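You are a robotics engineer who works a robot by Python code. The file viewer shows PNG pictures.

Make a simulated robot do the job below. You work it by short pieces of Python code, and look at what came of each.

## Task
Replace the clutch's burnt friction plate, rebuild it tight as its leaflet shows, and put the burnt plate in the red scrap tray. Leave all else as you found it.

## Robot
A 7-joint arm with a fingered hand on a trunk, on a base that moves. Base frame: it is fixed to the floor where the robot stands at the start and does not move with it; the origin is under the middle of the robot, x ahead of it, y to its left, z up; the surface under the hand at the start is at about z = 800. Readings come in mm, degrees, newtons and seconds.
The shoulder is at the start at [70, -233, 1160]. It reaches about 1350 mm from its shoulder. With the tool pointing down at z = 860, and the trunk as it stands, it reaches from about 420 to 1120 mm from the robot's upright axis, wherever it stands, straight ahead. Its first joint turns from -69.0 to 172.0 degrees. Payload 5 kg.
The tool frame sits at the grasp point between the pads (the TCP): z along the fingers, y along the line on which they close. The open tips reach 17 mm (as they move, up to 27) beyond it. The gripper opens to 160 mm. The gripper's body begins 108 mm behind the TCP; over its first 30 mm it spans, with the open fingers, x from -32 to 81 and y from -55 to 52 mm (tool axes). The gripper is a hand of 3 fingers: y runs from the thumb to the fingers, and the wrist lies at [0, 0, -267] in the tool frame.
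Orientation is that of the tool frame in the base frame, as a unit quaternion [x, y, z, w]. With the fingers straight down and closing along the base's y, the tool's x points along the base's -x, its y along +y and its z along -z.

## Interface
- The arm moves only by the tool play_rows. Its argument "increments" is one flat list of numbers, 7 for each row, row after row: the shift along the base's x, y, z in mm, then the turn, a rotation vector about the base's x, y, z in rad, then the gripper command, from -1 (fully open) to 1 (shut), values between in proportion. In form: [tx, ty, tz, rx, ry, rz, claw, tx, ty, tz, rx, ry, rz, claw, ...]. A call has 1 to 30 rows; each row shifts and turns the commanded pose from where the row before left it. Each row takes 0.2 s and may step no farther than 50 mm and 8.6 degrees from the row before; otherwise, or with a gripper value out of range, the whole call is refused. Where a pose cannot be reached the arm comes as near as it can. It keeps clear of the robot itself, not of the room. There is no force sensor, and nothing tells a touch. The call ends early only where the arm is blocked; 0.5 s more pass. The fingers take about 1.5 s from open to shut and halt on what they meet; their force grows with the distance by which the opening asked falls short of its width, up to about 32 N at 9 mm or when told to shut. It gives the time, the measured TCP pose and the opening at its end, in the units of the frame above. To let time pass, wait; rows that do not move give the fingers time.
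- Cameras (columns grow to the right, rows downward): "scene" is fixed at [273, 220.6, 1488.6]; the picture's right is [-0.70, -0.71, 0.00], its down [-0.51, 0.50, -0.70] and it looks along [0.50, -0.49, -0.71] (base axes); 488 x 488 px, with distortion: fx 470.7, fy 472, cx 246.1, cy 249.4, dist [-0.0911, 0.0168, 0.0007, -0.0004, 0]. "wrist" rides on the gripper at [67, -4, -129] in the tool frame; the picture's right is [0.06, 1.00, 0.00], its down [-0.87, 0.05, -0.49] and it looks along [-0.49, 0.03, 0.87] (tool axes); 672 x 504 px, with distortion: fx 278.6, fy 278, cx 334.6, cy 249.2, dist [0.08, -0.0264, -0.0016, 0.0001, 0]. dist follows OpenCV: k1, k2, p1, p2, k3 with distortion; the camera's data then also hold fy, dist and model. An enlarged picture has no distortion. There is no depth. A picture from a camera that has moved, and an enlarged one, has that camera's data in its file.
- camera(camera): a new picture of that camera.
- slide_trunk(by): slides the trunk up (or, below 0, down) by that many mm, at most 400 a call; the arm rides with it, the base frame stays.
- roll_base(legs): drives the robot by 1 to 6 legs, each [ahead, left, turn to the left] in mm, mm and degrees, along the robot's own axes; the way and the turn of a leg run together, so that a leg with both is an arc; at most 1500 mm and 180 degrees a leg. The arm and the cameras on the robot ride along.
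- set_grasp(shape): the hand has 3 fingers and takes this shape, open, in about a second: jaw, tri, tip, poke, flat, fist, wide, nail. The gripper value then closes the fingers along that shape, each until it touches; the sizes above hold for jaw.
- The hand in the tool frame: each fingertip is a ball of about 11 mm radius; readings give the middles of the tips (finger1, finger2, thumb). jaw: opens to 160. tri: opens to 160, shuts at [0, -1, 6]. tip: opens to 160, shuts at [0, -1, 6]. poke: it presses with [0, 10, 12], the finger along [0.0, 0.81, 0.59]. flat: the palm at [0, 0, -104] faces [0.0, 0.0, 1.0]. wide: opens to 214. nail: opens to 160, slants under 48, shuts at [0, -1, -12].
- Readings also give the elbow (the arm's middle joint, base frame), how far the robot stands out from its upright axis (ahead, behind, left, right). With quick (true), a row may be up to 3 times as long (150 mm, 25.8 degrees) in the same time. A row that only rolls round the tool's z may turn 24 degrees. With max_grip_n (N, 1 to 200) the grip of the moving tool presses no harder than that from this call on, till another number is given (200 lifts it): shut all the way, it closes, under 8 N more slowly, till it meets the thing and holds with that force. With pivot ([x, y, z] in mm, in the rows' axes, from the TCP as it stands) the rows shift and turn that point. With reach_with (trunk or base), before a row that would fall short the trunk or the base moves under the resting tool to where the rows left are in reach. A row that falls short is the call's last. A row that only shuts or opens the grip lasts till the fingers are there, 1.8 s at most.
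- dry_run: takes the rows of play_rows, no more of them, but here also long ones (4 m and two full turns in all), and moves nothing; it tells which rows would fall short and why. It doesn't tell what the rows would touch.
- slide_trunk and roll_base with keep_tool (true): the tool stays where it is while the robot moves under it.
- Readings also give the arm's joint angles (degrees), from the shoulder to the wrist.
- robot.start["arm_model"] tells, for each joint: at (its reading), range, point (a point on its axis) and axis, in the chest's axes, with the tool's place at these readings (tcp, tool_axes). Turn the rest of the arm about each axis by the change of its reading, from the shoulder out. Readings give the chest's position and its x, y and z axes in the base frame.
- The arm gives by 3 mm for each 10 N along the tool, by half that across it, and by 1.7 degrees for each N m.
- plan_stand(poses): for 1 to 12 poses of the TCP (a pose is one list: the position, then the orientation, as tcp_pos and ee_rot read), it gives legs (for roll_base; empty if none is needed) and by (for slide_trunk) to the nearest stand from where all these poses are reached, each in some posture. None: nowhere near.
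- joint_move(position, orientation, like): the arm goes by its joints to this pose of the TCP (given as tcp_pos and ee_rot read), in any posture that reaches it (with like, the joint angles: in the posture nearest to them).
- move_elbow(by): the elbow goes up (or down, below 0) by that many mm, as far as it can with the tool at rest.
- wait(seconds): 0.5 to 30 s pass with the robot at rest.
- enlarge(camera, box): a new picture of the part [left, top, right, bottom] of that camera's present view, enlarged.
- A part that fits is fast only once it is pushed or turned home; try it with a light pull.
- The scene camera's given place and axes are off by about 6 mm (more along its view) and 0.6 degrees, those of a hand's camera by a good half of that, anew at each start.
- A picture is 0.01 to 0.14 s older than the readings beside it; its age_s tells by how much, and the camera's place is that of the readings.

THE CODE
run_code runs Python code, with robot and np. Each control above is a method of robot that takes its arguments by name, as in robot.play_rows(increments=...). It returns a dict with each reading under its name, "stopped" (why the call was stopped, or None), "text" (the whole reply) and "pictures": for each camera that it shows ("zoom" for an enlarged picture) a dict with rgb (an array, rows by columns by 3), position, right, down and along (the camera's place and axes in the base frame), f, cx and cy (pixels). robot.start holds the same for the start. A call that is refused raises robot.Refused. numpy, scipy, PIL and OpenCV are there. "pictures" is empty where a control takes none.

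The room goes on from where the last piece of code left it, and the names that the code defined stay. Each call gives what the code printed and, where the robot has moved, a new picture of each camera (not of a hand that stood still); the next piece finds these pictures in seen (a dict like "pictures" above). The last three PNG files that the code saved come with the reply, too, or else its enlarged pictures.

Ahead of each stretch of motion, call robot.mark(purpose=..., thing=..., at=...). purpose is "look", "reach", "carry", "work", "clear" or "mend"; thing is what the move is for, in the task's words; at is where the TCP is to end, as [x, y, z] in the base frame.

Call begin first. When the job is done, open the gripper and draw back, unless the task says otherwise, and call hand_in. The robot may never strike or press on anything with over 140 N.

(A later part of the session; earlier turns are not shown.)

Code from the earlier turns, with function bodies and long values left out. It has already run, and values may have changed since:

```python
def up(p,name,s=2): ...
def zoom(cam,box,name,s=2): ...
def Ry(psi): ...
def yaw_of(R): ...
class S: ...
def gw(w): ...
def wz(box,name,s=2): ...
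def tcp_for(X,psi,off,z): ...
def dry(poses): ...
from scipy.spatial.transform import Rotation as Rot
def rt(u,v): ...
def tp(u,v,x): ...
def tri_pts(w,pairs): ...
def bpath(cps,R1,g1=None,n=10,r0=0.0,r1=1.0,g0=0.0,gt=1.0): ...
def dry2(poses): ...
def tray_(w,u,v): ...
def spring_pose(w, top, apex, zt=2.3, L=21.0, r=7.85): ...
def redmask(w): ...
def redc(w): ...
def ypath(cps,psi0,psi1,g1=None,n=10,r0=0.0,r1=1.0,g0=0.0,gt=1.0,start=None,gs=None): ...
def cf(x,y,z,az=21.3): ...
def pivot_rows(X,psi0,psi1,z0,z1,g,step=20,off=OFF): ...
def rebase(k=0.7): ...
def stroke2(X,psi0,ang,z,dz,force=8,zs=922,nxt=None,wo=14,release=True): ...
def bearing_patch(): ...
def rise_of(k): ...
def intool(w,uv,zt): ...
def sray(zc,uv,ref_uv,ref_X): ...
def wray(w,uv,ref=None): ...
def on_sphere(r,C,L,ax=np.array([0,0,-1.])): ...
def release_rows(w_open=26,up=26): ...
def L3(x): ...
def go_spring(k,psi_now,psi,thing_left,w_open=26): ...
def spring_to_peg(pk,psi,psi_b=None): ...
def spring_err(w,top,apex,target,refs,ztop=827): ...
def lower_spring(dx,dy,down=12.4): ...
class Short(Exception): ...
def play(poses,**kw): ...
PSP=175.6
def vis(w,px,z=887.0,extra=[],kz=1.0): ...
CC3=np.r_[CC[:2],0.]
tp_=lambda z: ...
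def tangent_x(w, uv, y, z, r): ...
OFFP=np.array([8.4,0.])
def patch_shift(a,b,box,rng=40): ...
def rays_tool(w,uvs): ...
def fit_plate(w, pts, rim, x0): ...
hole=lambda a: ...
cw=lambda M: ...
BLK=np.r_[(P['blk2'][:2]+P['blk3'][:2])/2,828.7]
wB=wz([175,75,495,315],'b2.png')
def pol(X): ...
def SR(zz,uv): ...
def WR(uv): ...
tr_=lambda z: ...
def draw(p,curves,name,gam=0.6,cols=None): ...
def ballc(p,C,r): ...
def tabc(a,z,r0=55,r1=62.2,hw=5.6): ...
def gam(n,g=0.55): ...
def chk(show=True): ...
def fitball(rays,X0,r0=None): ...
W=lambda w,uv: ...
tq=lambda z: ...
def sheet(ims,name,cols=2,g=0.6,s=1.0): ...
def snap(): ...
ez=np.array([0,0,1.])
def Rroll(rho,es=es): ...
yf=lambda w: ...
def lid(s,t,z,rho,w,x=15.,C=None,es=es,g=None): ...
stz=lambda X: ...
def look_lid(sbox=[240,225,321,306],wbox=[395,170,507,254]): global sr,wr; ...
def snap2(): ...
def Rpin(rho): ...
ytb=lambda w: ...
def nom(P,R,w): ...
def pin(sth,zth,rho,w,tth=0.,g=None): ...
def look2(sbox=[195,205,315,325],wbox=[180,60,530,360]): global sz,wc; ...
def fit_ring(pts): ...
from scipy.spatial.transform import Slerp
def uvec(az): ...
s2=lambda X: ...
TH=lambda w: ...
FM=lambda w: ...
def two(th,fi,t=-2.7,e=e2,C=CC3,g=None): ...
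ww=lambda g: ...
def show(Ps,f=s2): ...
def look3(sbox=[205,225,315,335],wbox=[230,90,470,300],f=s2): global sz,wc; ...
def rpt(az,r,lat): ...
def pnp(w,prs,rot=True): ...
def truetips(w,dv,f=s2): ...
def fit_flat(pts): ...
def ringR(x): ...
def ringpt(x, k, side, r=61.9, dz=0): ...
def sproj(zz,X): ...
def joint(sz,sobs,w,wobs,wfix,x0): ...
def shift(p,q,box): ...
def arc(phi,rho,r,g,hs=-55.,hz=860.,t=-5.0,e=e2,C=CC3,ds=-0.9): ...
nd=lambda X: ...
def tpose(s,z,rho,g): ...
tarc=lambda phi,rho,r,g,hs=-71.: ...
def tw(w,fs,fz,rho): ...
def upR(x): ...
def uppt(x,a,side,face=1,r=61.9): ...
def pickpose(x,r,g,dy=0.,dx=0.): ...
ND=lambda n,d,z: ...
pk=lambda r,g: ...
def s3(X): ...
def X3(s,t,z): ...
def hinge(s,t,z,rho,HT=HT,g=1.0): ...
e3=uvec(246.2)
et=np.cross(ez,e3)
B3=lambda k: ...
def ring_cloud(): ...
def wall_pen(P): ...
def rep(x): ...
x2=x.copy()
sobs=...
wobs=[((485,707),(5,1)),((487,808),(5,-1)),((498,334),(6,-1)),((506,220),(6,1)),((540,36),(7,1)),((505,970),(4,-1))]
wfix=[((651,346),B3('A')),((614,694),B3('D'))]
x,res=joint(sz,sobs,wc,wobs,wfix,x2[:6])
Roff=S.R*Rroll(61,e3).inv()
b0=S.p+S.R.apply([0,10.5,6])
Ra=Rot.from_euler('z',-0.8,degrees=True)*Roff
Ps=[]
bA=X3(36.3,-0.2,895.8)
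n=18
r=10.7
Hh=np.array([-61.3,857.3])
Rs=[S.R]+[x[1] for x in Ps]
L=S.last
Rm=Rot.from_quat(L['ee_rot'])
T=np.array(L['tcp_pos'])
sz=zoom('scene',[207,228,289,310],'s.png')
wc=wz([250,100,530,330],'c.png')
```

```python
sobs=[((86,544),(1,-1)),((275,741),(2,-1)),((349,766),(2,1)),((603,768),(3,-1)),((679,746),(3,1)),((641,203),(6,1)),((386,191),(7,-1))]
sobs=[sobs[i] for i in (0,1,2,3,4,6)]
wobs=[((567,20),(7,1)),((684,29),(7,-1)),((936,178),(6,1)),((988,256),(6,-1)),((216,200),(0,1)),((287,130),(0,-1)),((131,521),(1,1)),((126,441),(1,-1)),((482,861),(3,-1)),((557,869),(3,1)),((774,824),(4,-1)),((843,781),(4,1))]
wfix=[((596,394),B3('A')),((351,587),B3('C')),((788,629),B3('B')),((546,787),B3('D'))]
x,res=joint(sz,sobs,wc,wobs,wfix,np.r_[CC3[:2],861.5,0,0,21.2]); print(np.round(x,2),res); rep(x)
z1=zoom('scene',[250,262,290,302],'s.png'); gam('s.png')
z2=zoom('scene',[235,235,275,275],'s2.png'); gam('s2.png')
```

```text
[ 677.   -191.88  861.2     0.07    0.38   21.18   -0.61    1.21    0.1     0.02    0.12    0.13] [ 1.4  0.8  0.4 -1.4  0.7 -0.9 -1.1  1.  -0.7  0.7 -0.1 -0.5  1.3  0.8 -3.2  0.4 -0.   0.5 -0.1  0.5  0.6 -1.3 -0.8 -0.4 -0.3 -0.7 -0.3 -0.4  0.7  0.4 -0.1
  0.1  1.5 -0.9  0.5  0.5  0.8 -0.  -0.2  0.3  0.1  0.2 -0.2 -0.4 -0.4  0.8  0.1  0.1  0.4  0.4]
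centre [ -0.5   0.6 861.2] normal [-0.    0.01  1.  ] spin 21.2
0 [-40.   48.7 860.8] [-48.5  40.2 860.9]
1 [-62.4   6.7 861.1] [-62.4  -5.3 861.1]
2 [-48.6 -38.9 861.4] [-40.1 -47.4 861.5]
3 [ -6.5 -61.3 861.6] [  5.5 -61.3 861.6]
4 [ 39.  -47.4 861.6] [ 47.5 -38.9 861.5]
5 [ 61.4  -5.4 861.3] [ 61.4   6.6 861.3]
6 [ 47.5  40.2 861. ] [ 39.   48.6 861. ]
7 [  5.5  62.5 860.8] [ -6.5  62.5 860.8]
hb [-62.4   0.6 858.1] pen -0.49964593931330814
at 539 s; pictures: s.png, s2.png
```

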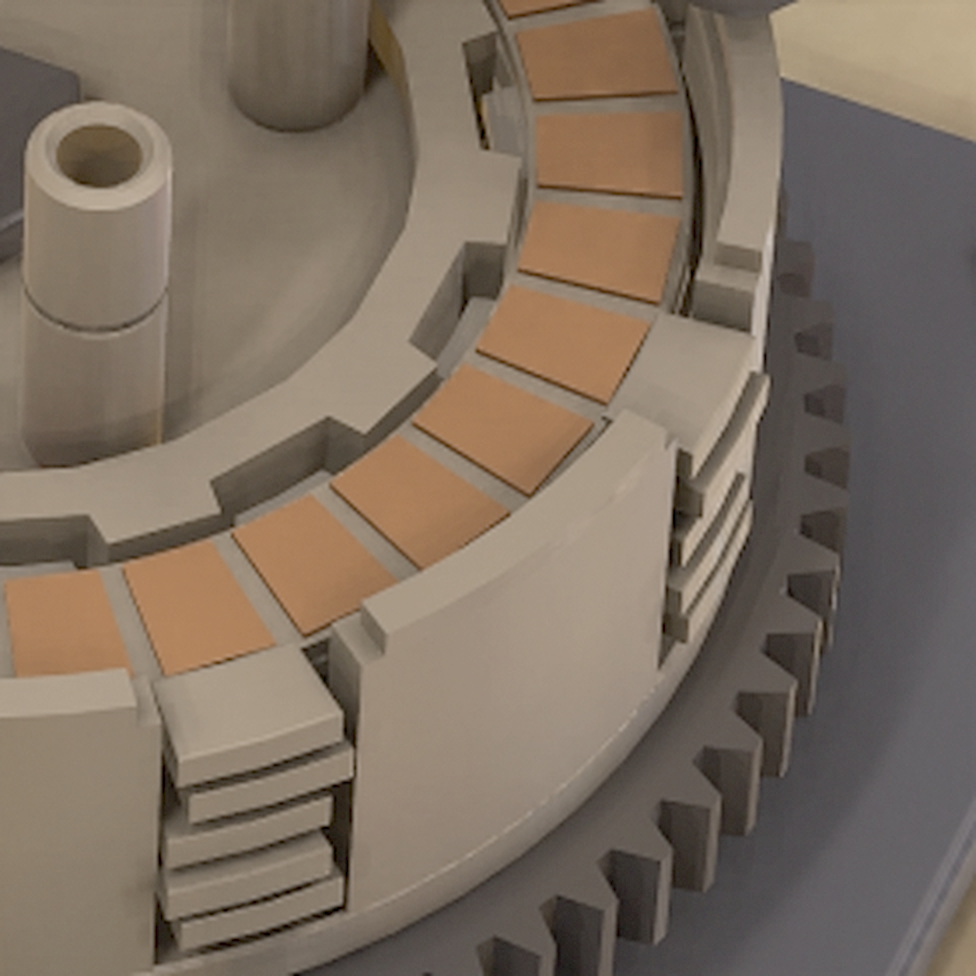

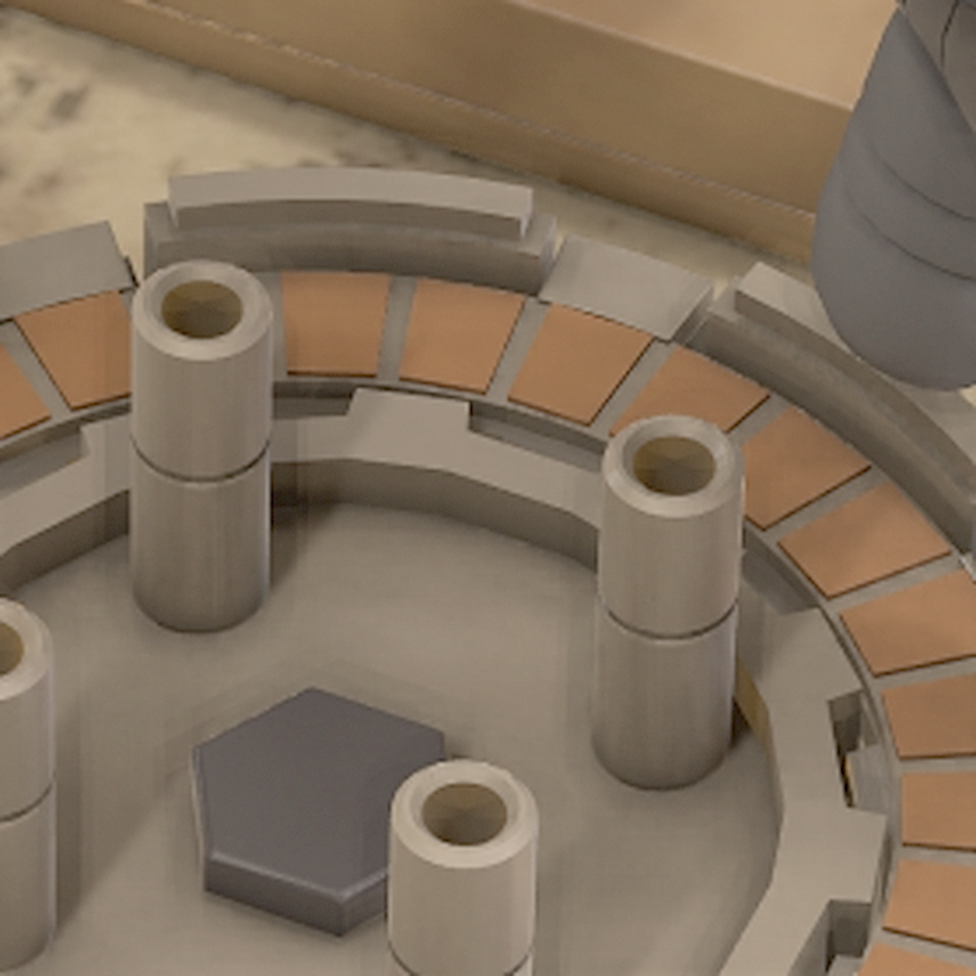

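```python
print(PSP,OFFP,BLK,wB['tcp'],wB['Rt'].as_quat(),yaw_of(wB['Rt']))
up(wB,'b.png',2); gam('b.png')
z1=zoom('scene',[225,175,305,255],'s.png'); gam('s.png')
```

```text
175.6 [8.4 0. ] [ 802.05 -364.11  828.7 ] [ 790.73 -362.54  867.55] [ 1.   -0.04 -0.   -0.  ] 175.49295689105045
at 539 s; pictures: b.png, s.png
```

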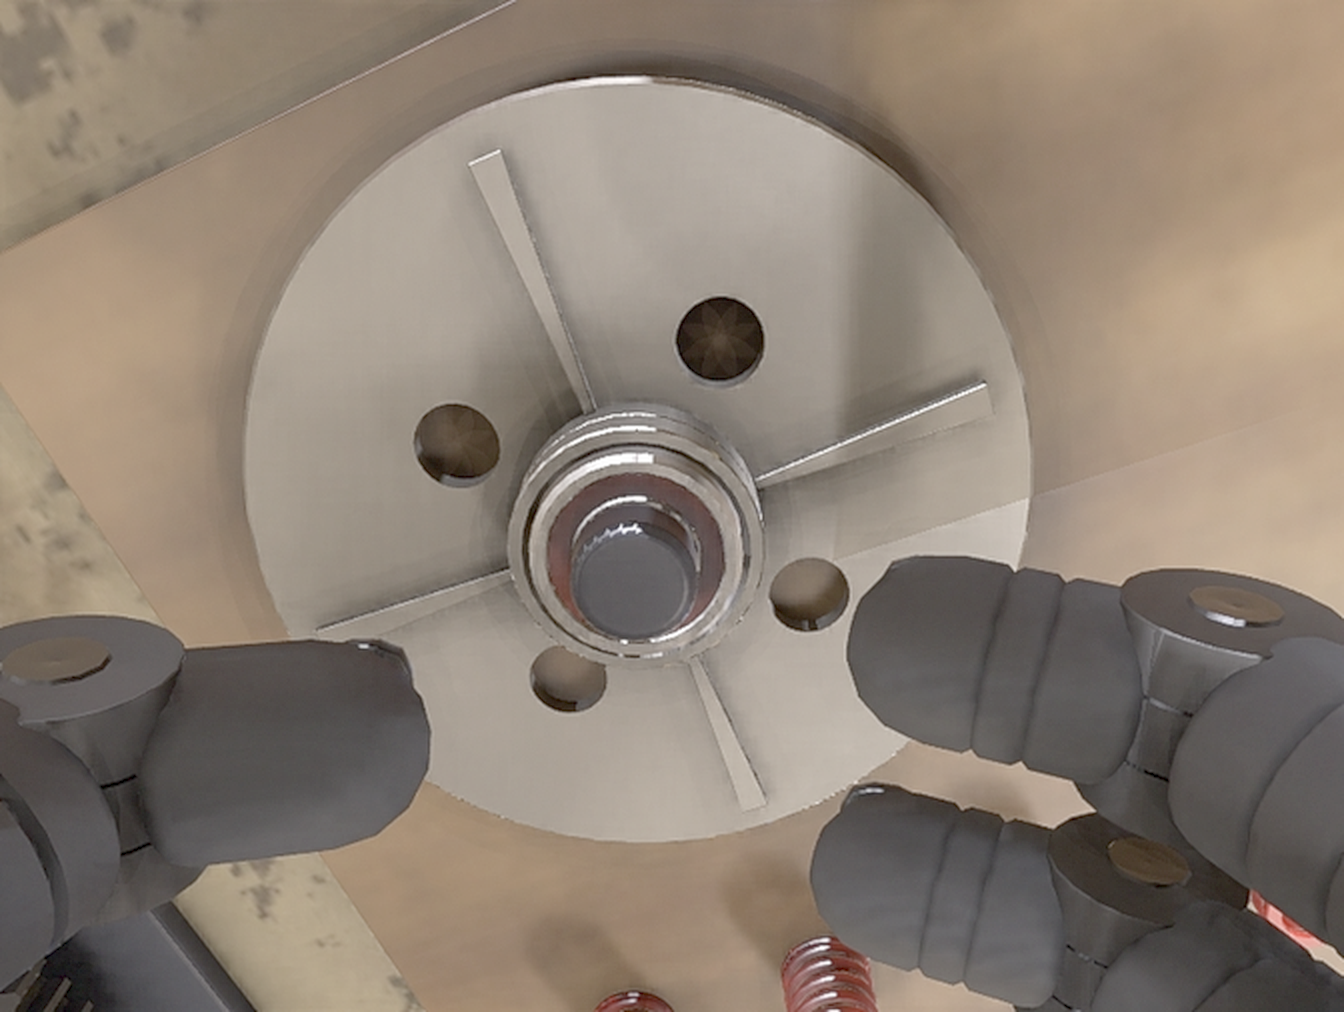

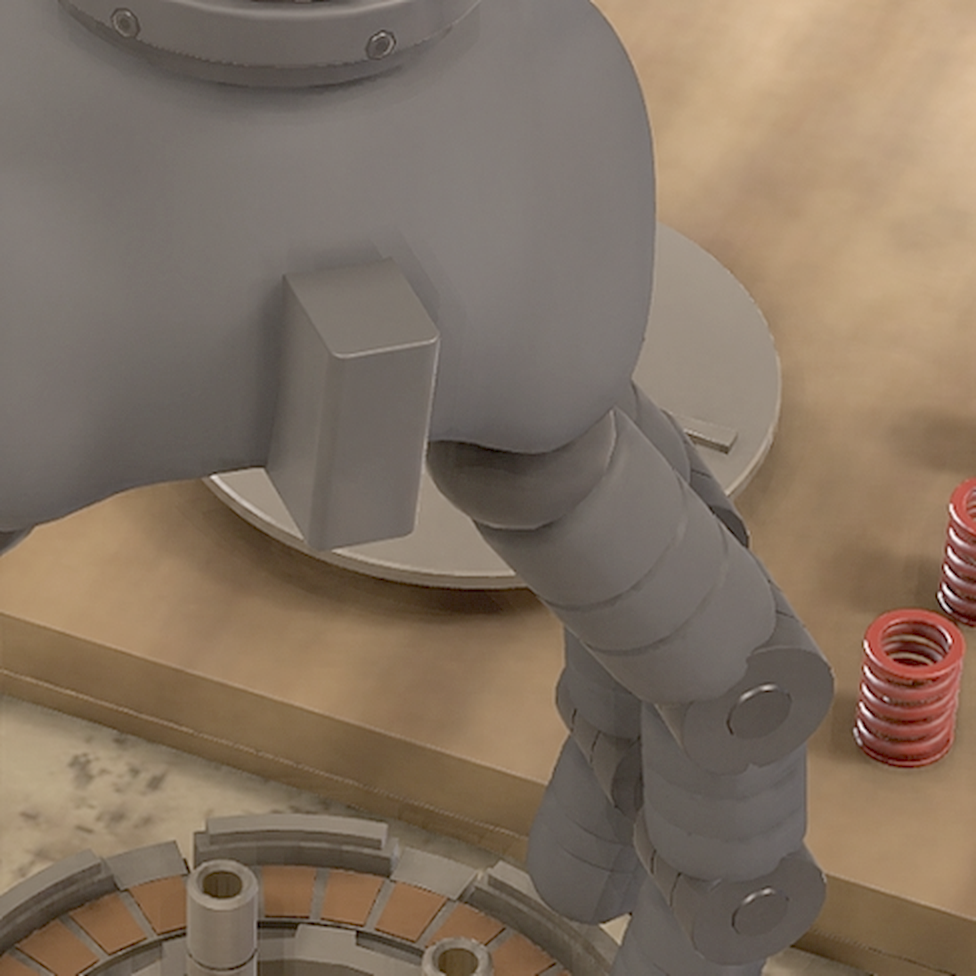

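```python
PSR=156.2
hv=np.array([BLK[0],BLK[1],860.]); 
Ps=bpath([S.p+[0,0,55],S.p+[20,-30,75],hv+[0,0,85],hv],Ry(PSR),gw(130),n=14,r1=0.5)
for p,R,g in Ps: print(np.round(p),[np.round(p+R.apply(b)) for b in ([15,76,6],[-15,76,6],[0,-77,5])])
robot.mark(purpose='reach',thing='pressure plate',at=[float(BLK[0]),float(BLK[1]),837.5])
play(Ps)
wc=wz([230,110,450,320],'c.png'); gam('c.png')
sz=zoom('scene',[215,165,305,255],'s.png'); gam('s.png')
```

```text
[ 684. -175.  906.] [array([ 667., -250.,  895.]), array([ 640., -238.,  895.]), array([ 715., -104.,  906.])]
[ 685. -176.  916.] [array([ 668., -251.,  906.]), array([ 641., -239.,  906.]), array([ 716., -106.,  915.])]
[ 688. -180.  927.] [array([ 671., -255.,  918.]), array([ 643., -243.,  918.]), array([ 719., -110.,  925.])]
[ 693. -188.  937.] [array([ 676., -264.,  929.]), array([ 648., -251.,  929.]), array([ 724., -118.,  934.])]
[ 701. -201.  945.] [array([ 684., -277.,  938.]), array([ 657., -265.,  938.]), array([ 732., -131.,  941.])]
[ 713. -221.  949.] [array([ 696., -296.,  943.]), array([ 669., -284.,  943.]), array([ 744., -150.,  945.])]
[ 728. -245.  949.] [array([ 711., -321.,  943.]), array([ 684., -308.,  943.]), array([ 759., -175.,  944.])]
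[ 746. -273.  944.] [array([ 729., -348.,  938.]), array([ 701., -336.,  938.]), array([ 777., -202.,  939.])]
[ 763. -301.  935.] [array([ 746., -376.,  929.]), array([ 718., -364.,  929.]), array([ 794., -230.,  930.])]
[ 778. -326.  921.] [array([ 761., -401.,  915.]), array([ 734., -389.,  915.]), array([ 809., -255.,  916.])]
[ 790. -345.  905.] [array([ 773., -420.,  899.]), array([ 746., -408.,  899.]), array([ 821., -274.,  900.])]
[ 798. -357.  888.] [array([ 781., -433.,  882.]), array([ 753., -421.,  882.]), array([ 829., -287.,  883.])]
[ 801. -363.  872.] [array([ 784., -438.,  866.]), array([ 757., -426.,  866.]), array([ 832., -292.,  867.])]
[ 802. -364.  860.] [array([ 785., -440.,  854.]), array([ 758., -428.,  854.]), array([ 833., -294.,  855.])]
t 542.2 tcp [801.9, -365.0, 859.7] err [-0.15 -0.89 -0.3 ] rot err [ 0.11 -0.02 -0.21] w 130.0 stop None
   tips [[15.4, 75.9, 5.6], [-15.5, 76.0, 7.1], [-0.3, -76.7, 5.4]] j [119.1, 43.5, -128.2, 97.5, -70.2, 17.9, -105.7]
at 542 s; pictures: scene, wrist, c.png, s.png
```

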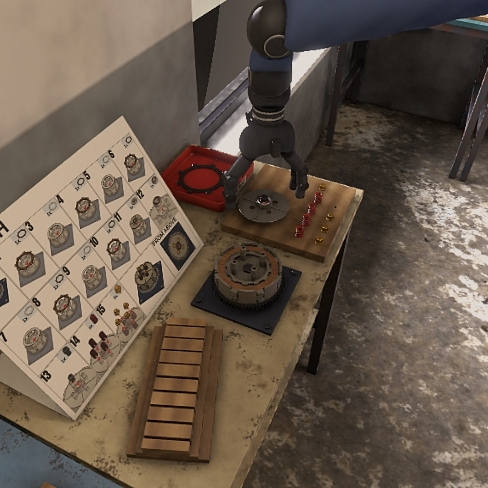

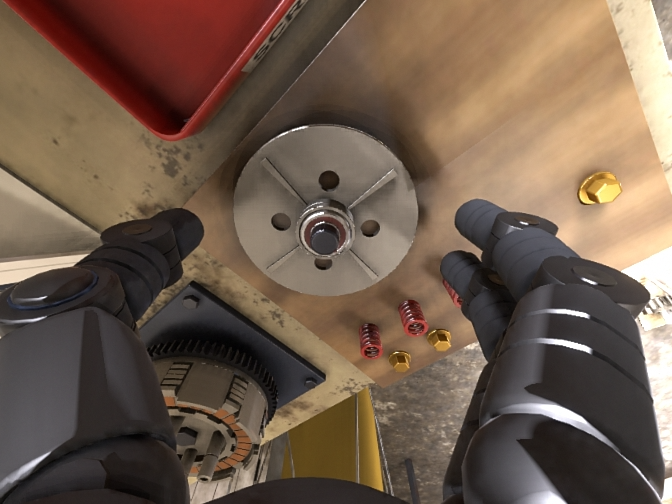

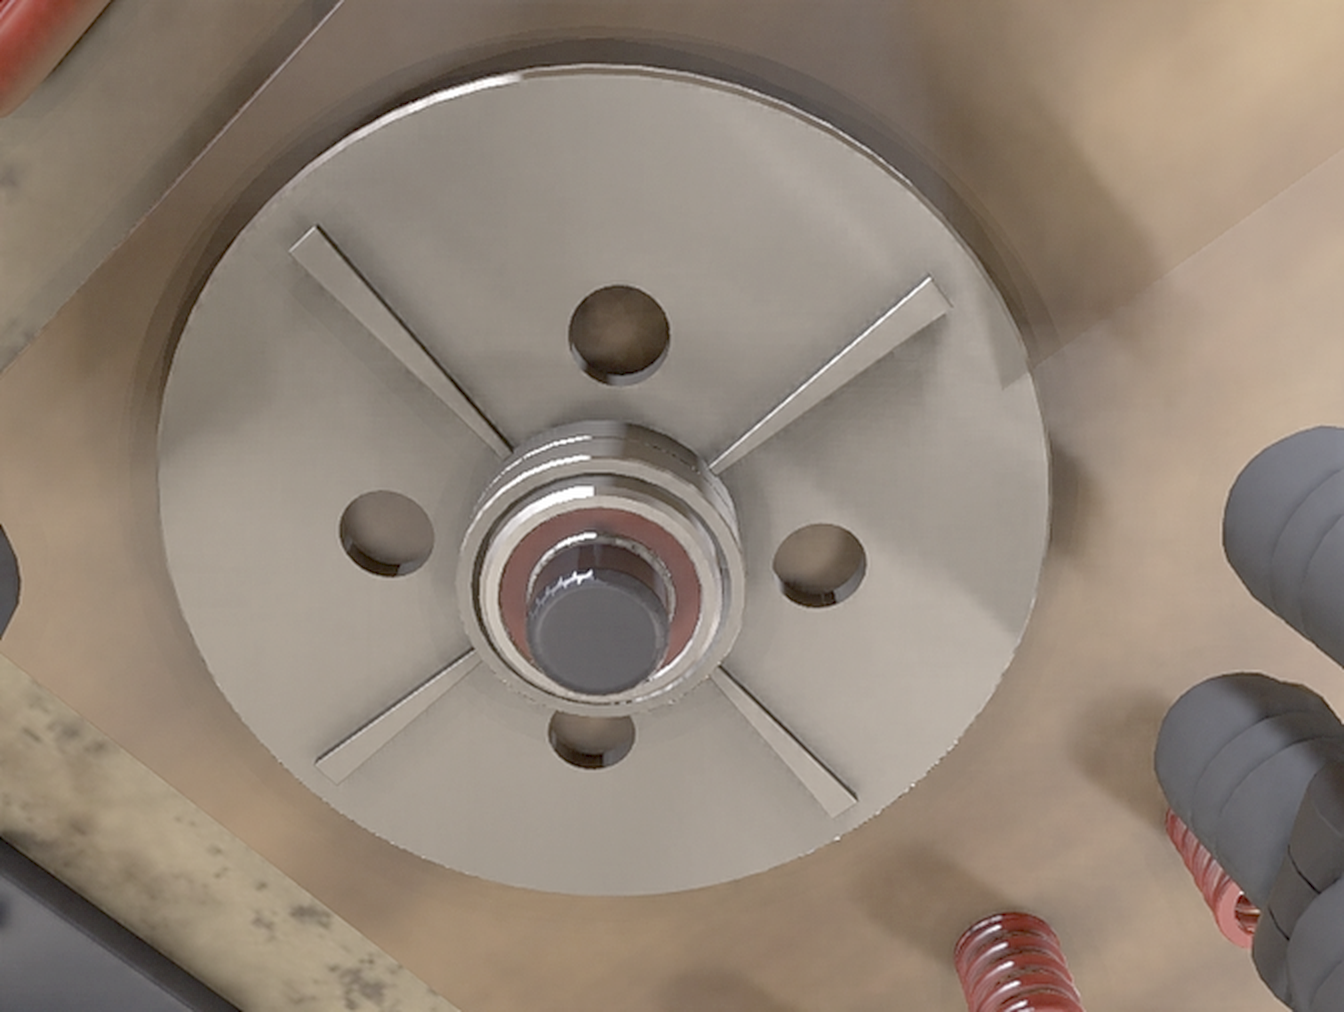

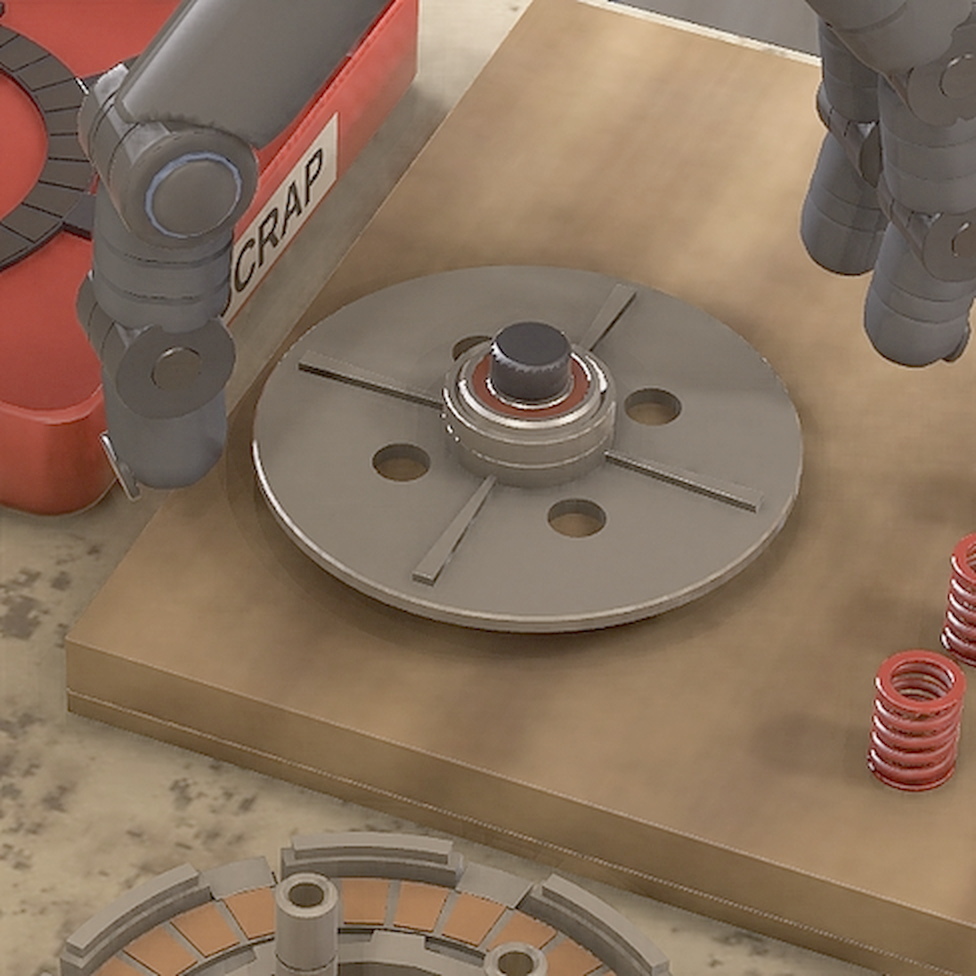

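```python
xp=fit_plate(wc,[((619,335),hole(0)),((820,565),hole(90)),((386,533),hole(-90))],[(160,480),(1048,480),(620,895),(350,816),(900,791),(600,72),(240,235),(985,270)],[0,0,28,0,0,0])
print(S.p,wc['tcp'])
X=wc['tcp']+wc['Rt'].apply(xp[:3]); print(X)
# true fingertip places in the tool frame (wrist picture)
```

```text
[-1.01 -1.17 25.21  0.13  0.2   1.21] rms 0.21
[ 802.05 -364.11  860.  ] [ 802.59 -365.15  859.  ]
[ 802.16 -363.61  833.79]
at 542 s; pictures: none, as the robot has not moved
```

```python
p0=S.p.copy(); d=S.R.apply([-1.0,-1.8,0]); R1=Ry(155.0)
rows=[(p0+d*min(1,f*2.5)+[0,0,-20*f],R1,gw(130-14*f)) for f in (0.15,0.45,0.75,0.93,1)]
rows+=[(rows[-1][0],R1,1.0)]
play(rows,max_grip_n=14)
wc=wz([200,110,480,340],'c.png'); gam('c.png')
sz=zoom('scene',[215,165,305,255],'s.png'); gam('s.png')
```

```text
t 544.5 tcp [802.8, -362.7, 838.4] err [ 0.94 -0.64 -1.6 ] rot err [ 0.11 -0.02 -0.07] w 104.9 stop None
   tips [[14.2, 62.1, 7.0], [-14.8, 61.6, 7.6], [0.3, -64.1, 5.1]] j [117.4, 43.5, -128.0, 97.4, -69.2, 16.7, -104.4]
at 544 s; pictures: scene, wrist, c.png, s.png
```

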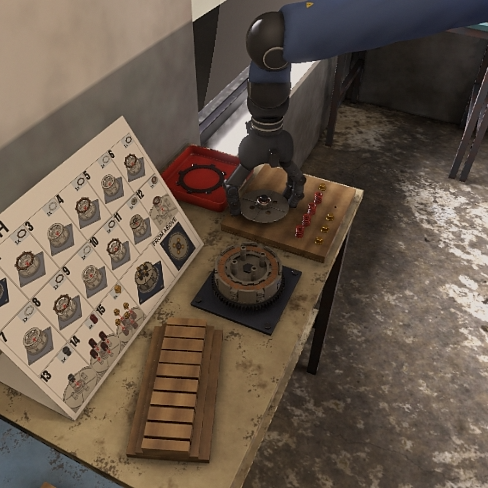

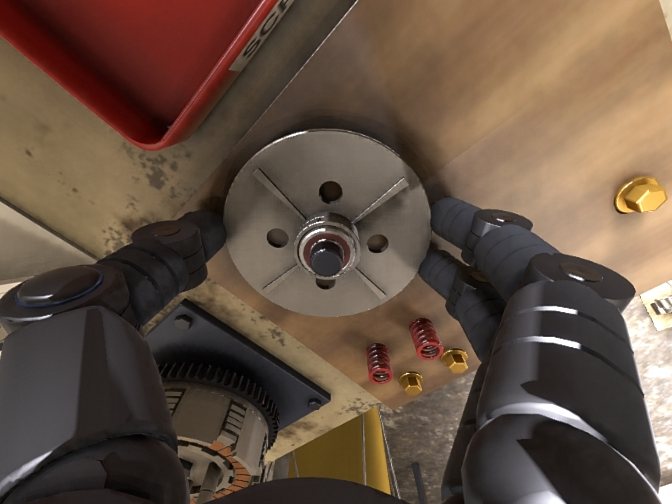

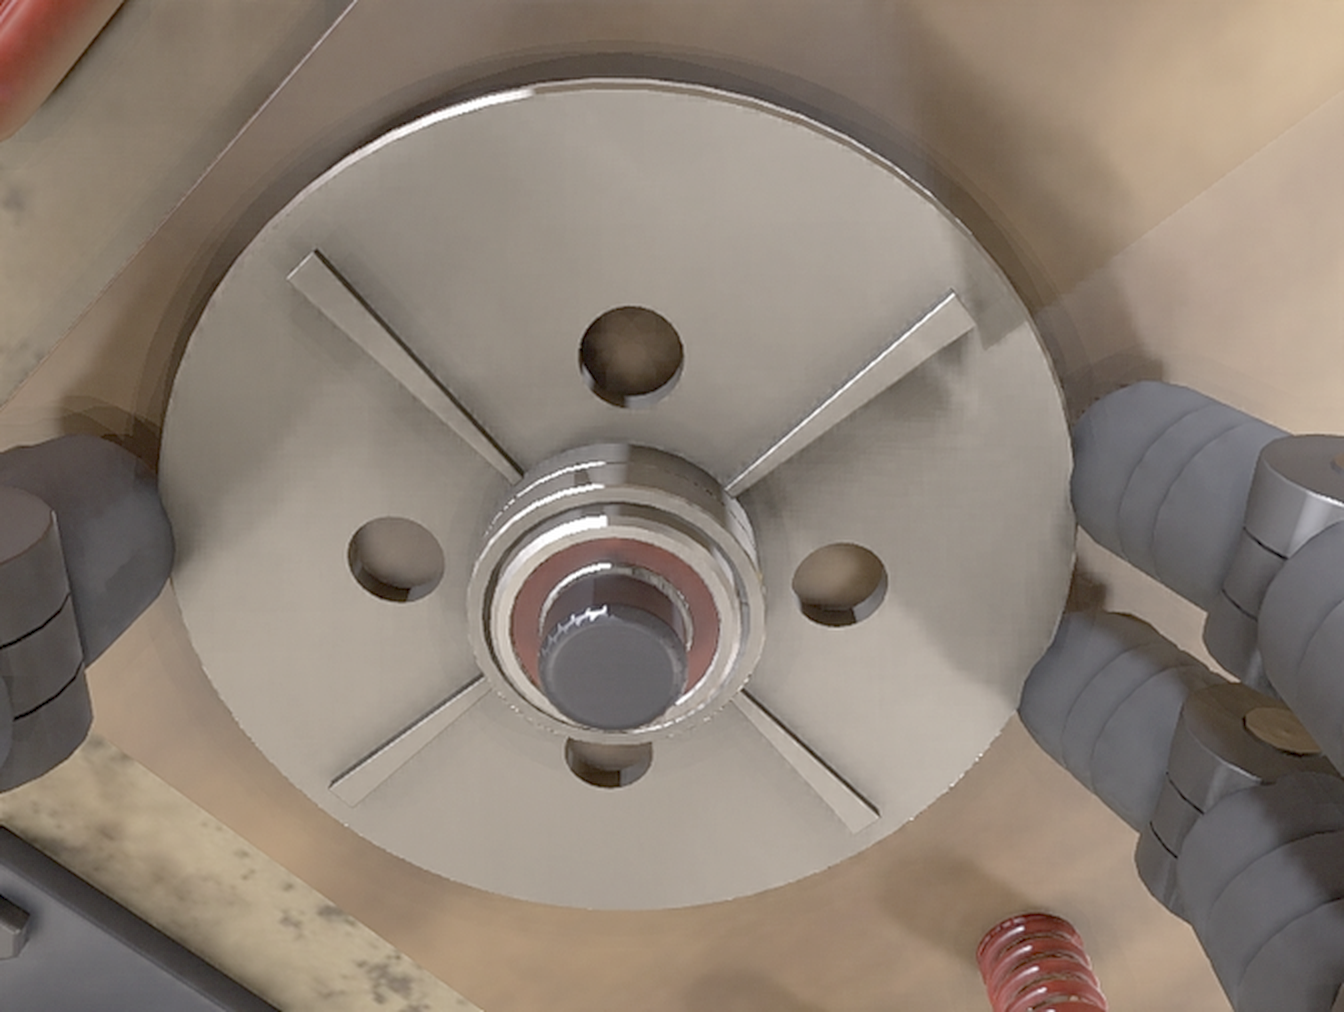

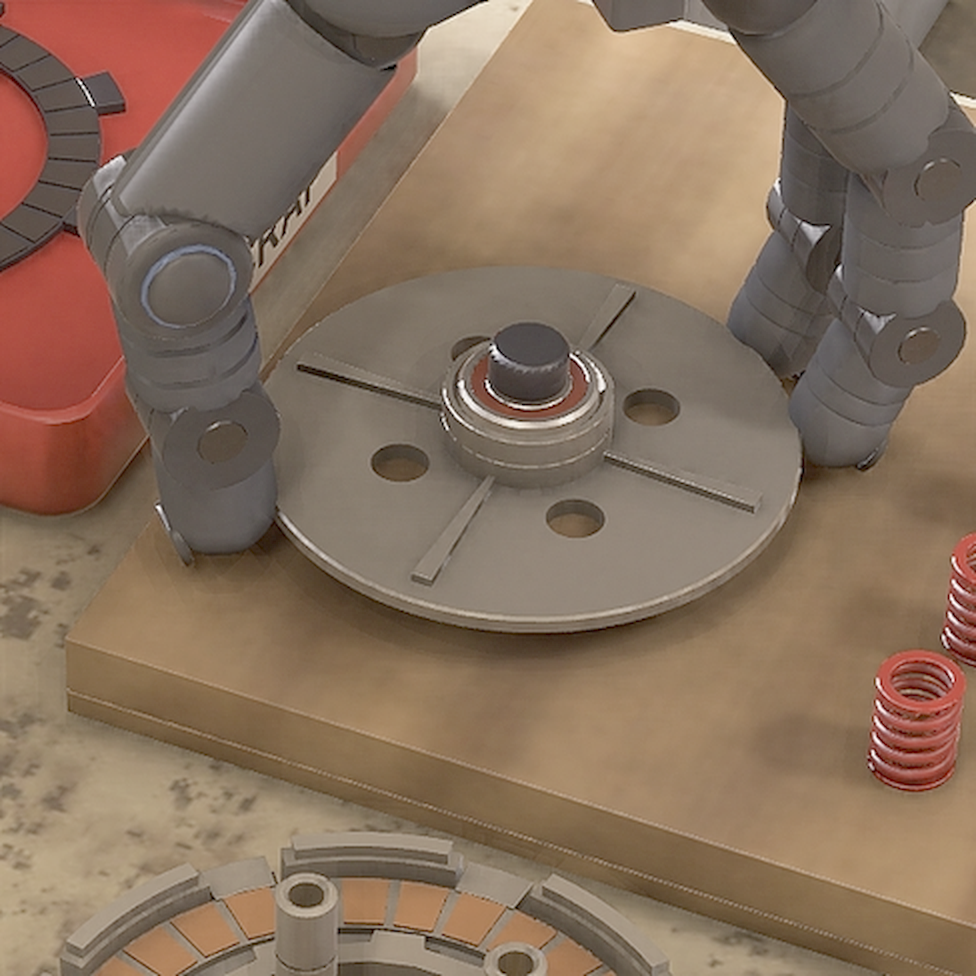

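```python
xp=fit_plate(wc,[((631,357),hole(0)),((840,585),hole(90)),((396,559),hole(-90))],[(161,460),(1074,480),(620,910),(355,826),(915,818),(600,86),(240,255),(985,255)],[0,0,5,0,0,0])
wgp=wc
robot.mark(purpose='carry',thing='pressure plate',at=[float(CC3[0]),float(CC3[1]),884.])
p0=S.p.copy()
play([(p0+[0,0,dz],S.R,1.0) for dz in (2,7,15,24)])
wc=wz([200,110,480,340],'c.png'); gam('c.png')
```

```text
[-0.65  0.24  4.25 -1.04  0.28  0.08] rms 0.22
t 545.9 tcp [802.5, -363.0, 863.3] err [ 0.64 -0.94 -0.7 ] rot err [ 0.11 -0.02 -0.07] w 101.9 stop None
   tips [[14.8, 60.8, 6.1], [-14.6, 62.5, 5.9], [0.3, -64.1, 5.1]] j [119.3, 43.3, -128.3, 97.4, -70.1, 18.2, -104.6]
at 546 s; pictures: scene, wrist, c.png
```

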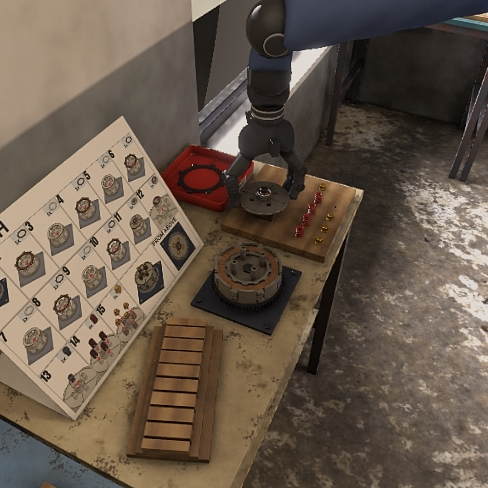

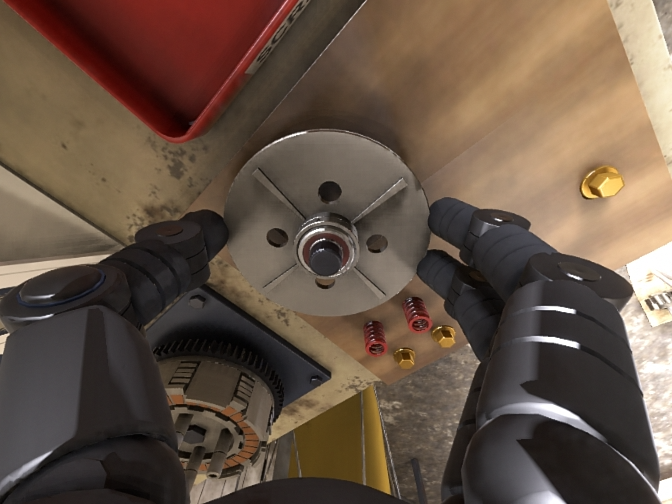

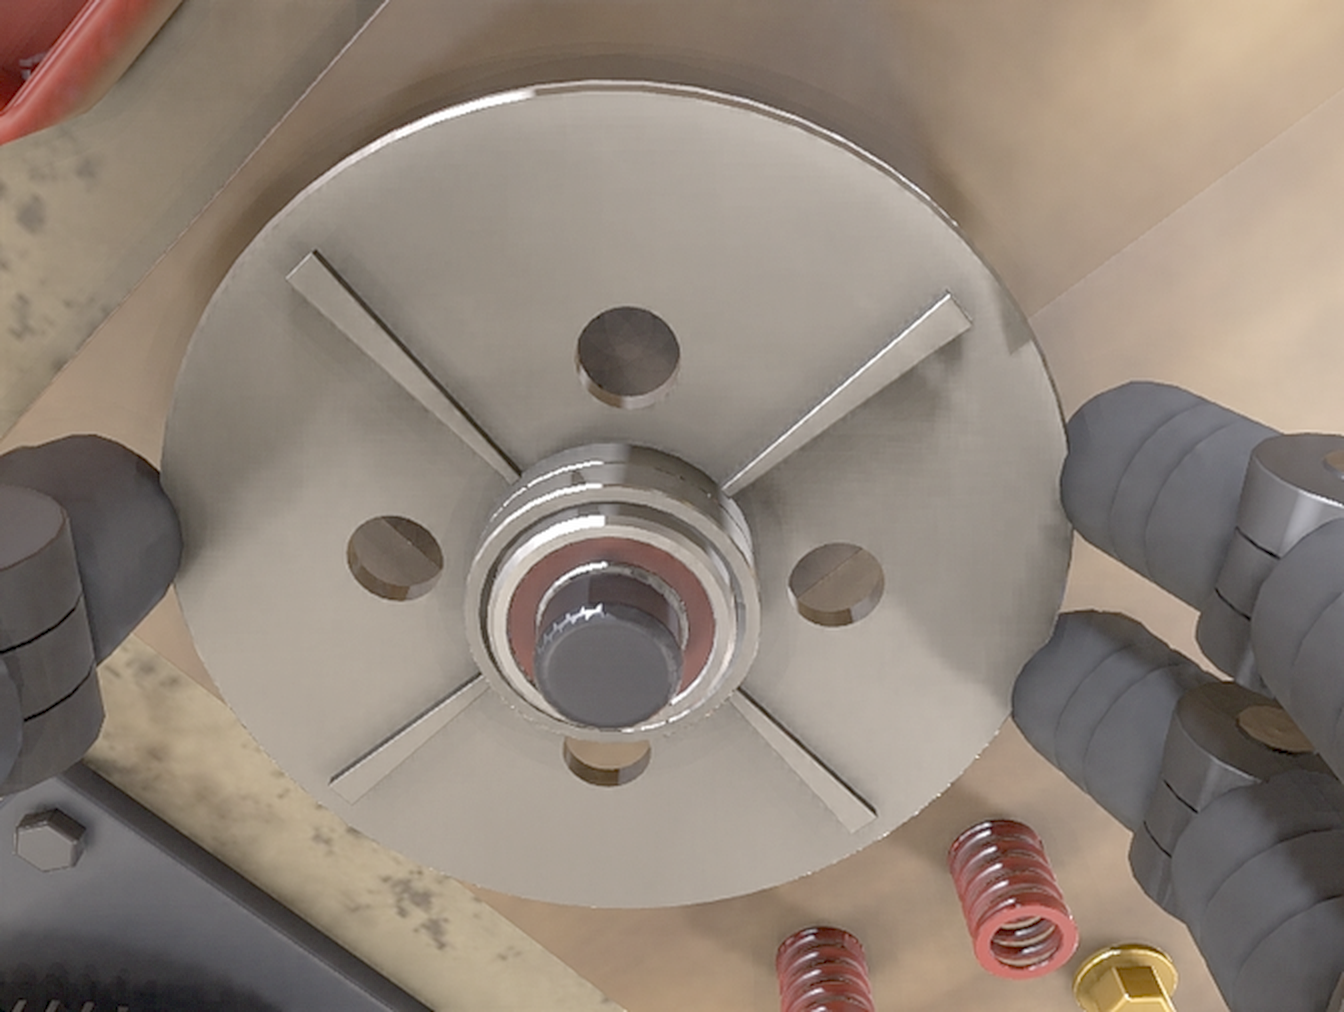

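```python
OFFR=np.array([-0.65,-0.1])
hv=tcp_for(CC3,155.95,OFFR,899.0)
Ps=bpath([S.p+[0,0,75],hv+[30,-40,55],hv+[0,0,30],hv],Ry(155.95),n=15)
for p,R,g in Ps: print(np.round(p), round(np.linalg.norm(p[:2]-CC3[:2])))
play(Ps)
wc=wz([200,110,480,340],'c.png'); gam('c.png')
w2=wz([255,160,405,272],'c2.png'); gam('c2.png')
sz=zoom('scene',[200,220,300,320],'s.png'); gam('s.png')
```

```text
[ 801. -361.  874.] 210
[ 798. -357.  886.] 205
[ 792. -349.  900.] 195
[ 782. -335.  912.] 178
[ 768. -316.  923.] 155
[ 752. -295.  930.] 128
[ 735. -272.  934.] 99
[ 719. -250.  935.] 72
[ 705. -231.  933.] 48
[ 694. -215.  928.] 29
[ 686. -205.  922.] 16
[ 681. -198.  915.] 7
[ 678. -194.  909.] 3
[ 677. -193.  903.] 1
[ 677. -192.  899.] 1
t 549.3 tcp [676.7, -191.9, 898.5] err [-0.05  0.56 -0.5 ] rot err [ 0.27  0.18 -0.08] w 101.8 stop None
   tips [[14.8, 60.8, 6.1], [-14.6, 62.5, 5.9], [0.3, -64.1, 5.1]] j [120.8, 38.3, -119.1, 117.8, -71.0, 16.7, -79.7]
at 549 s; pictures: scene, wrist, c.png, c2.png, s.png
```

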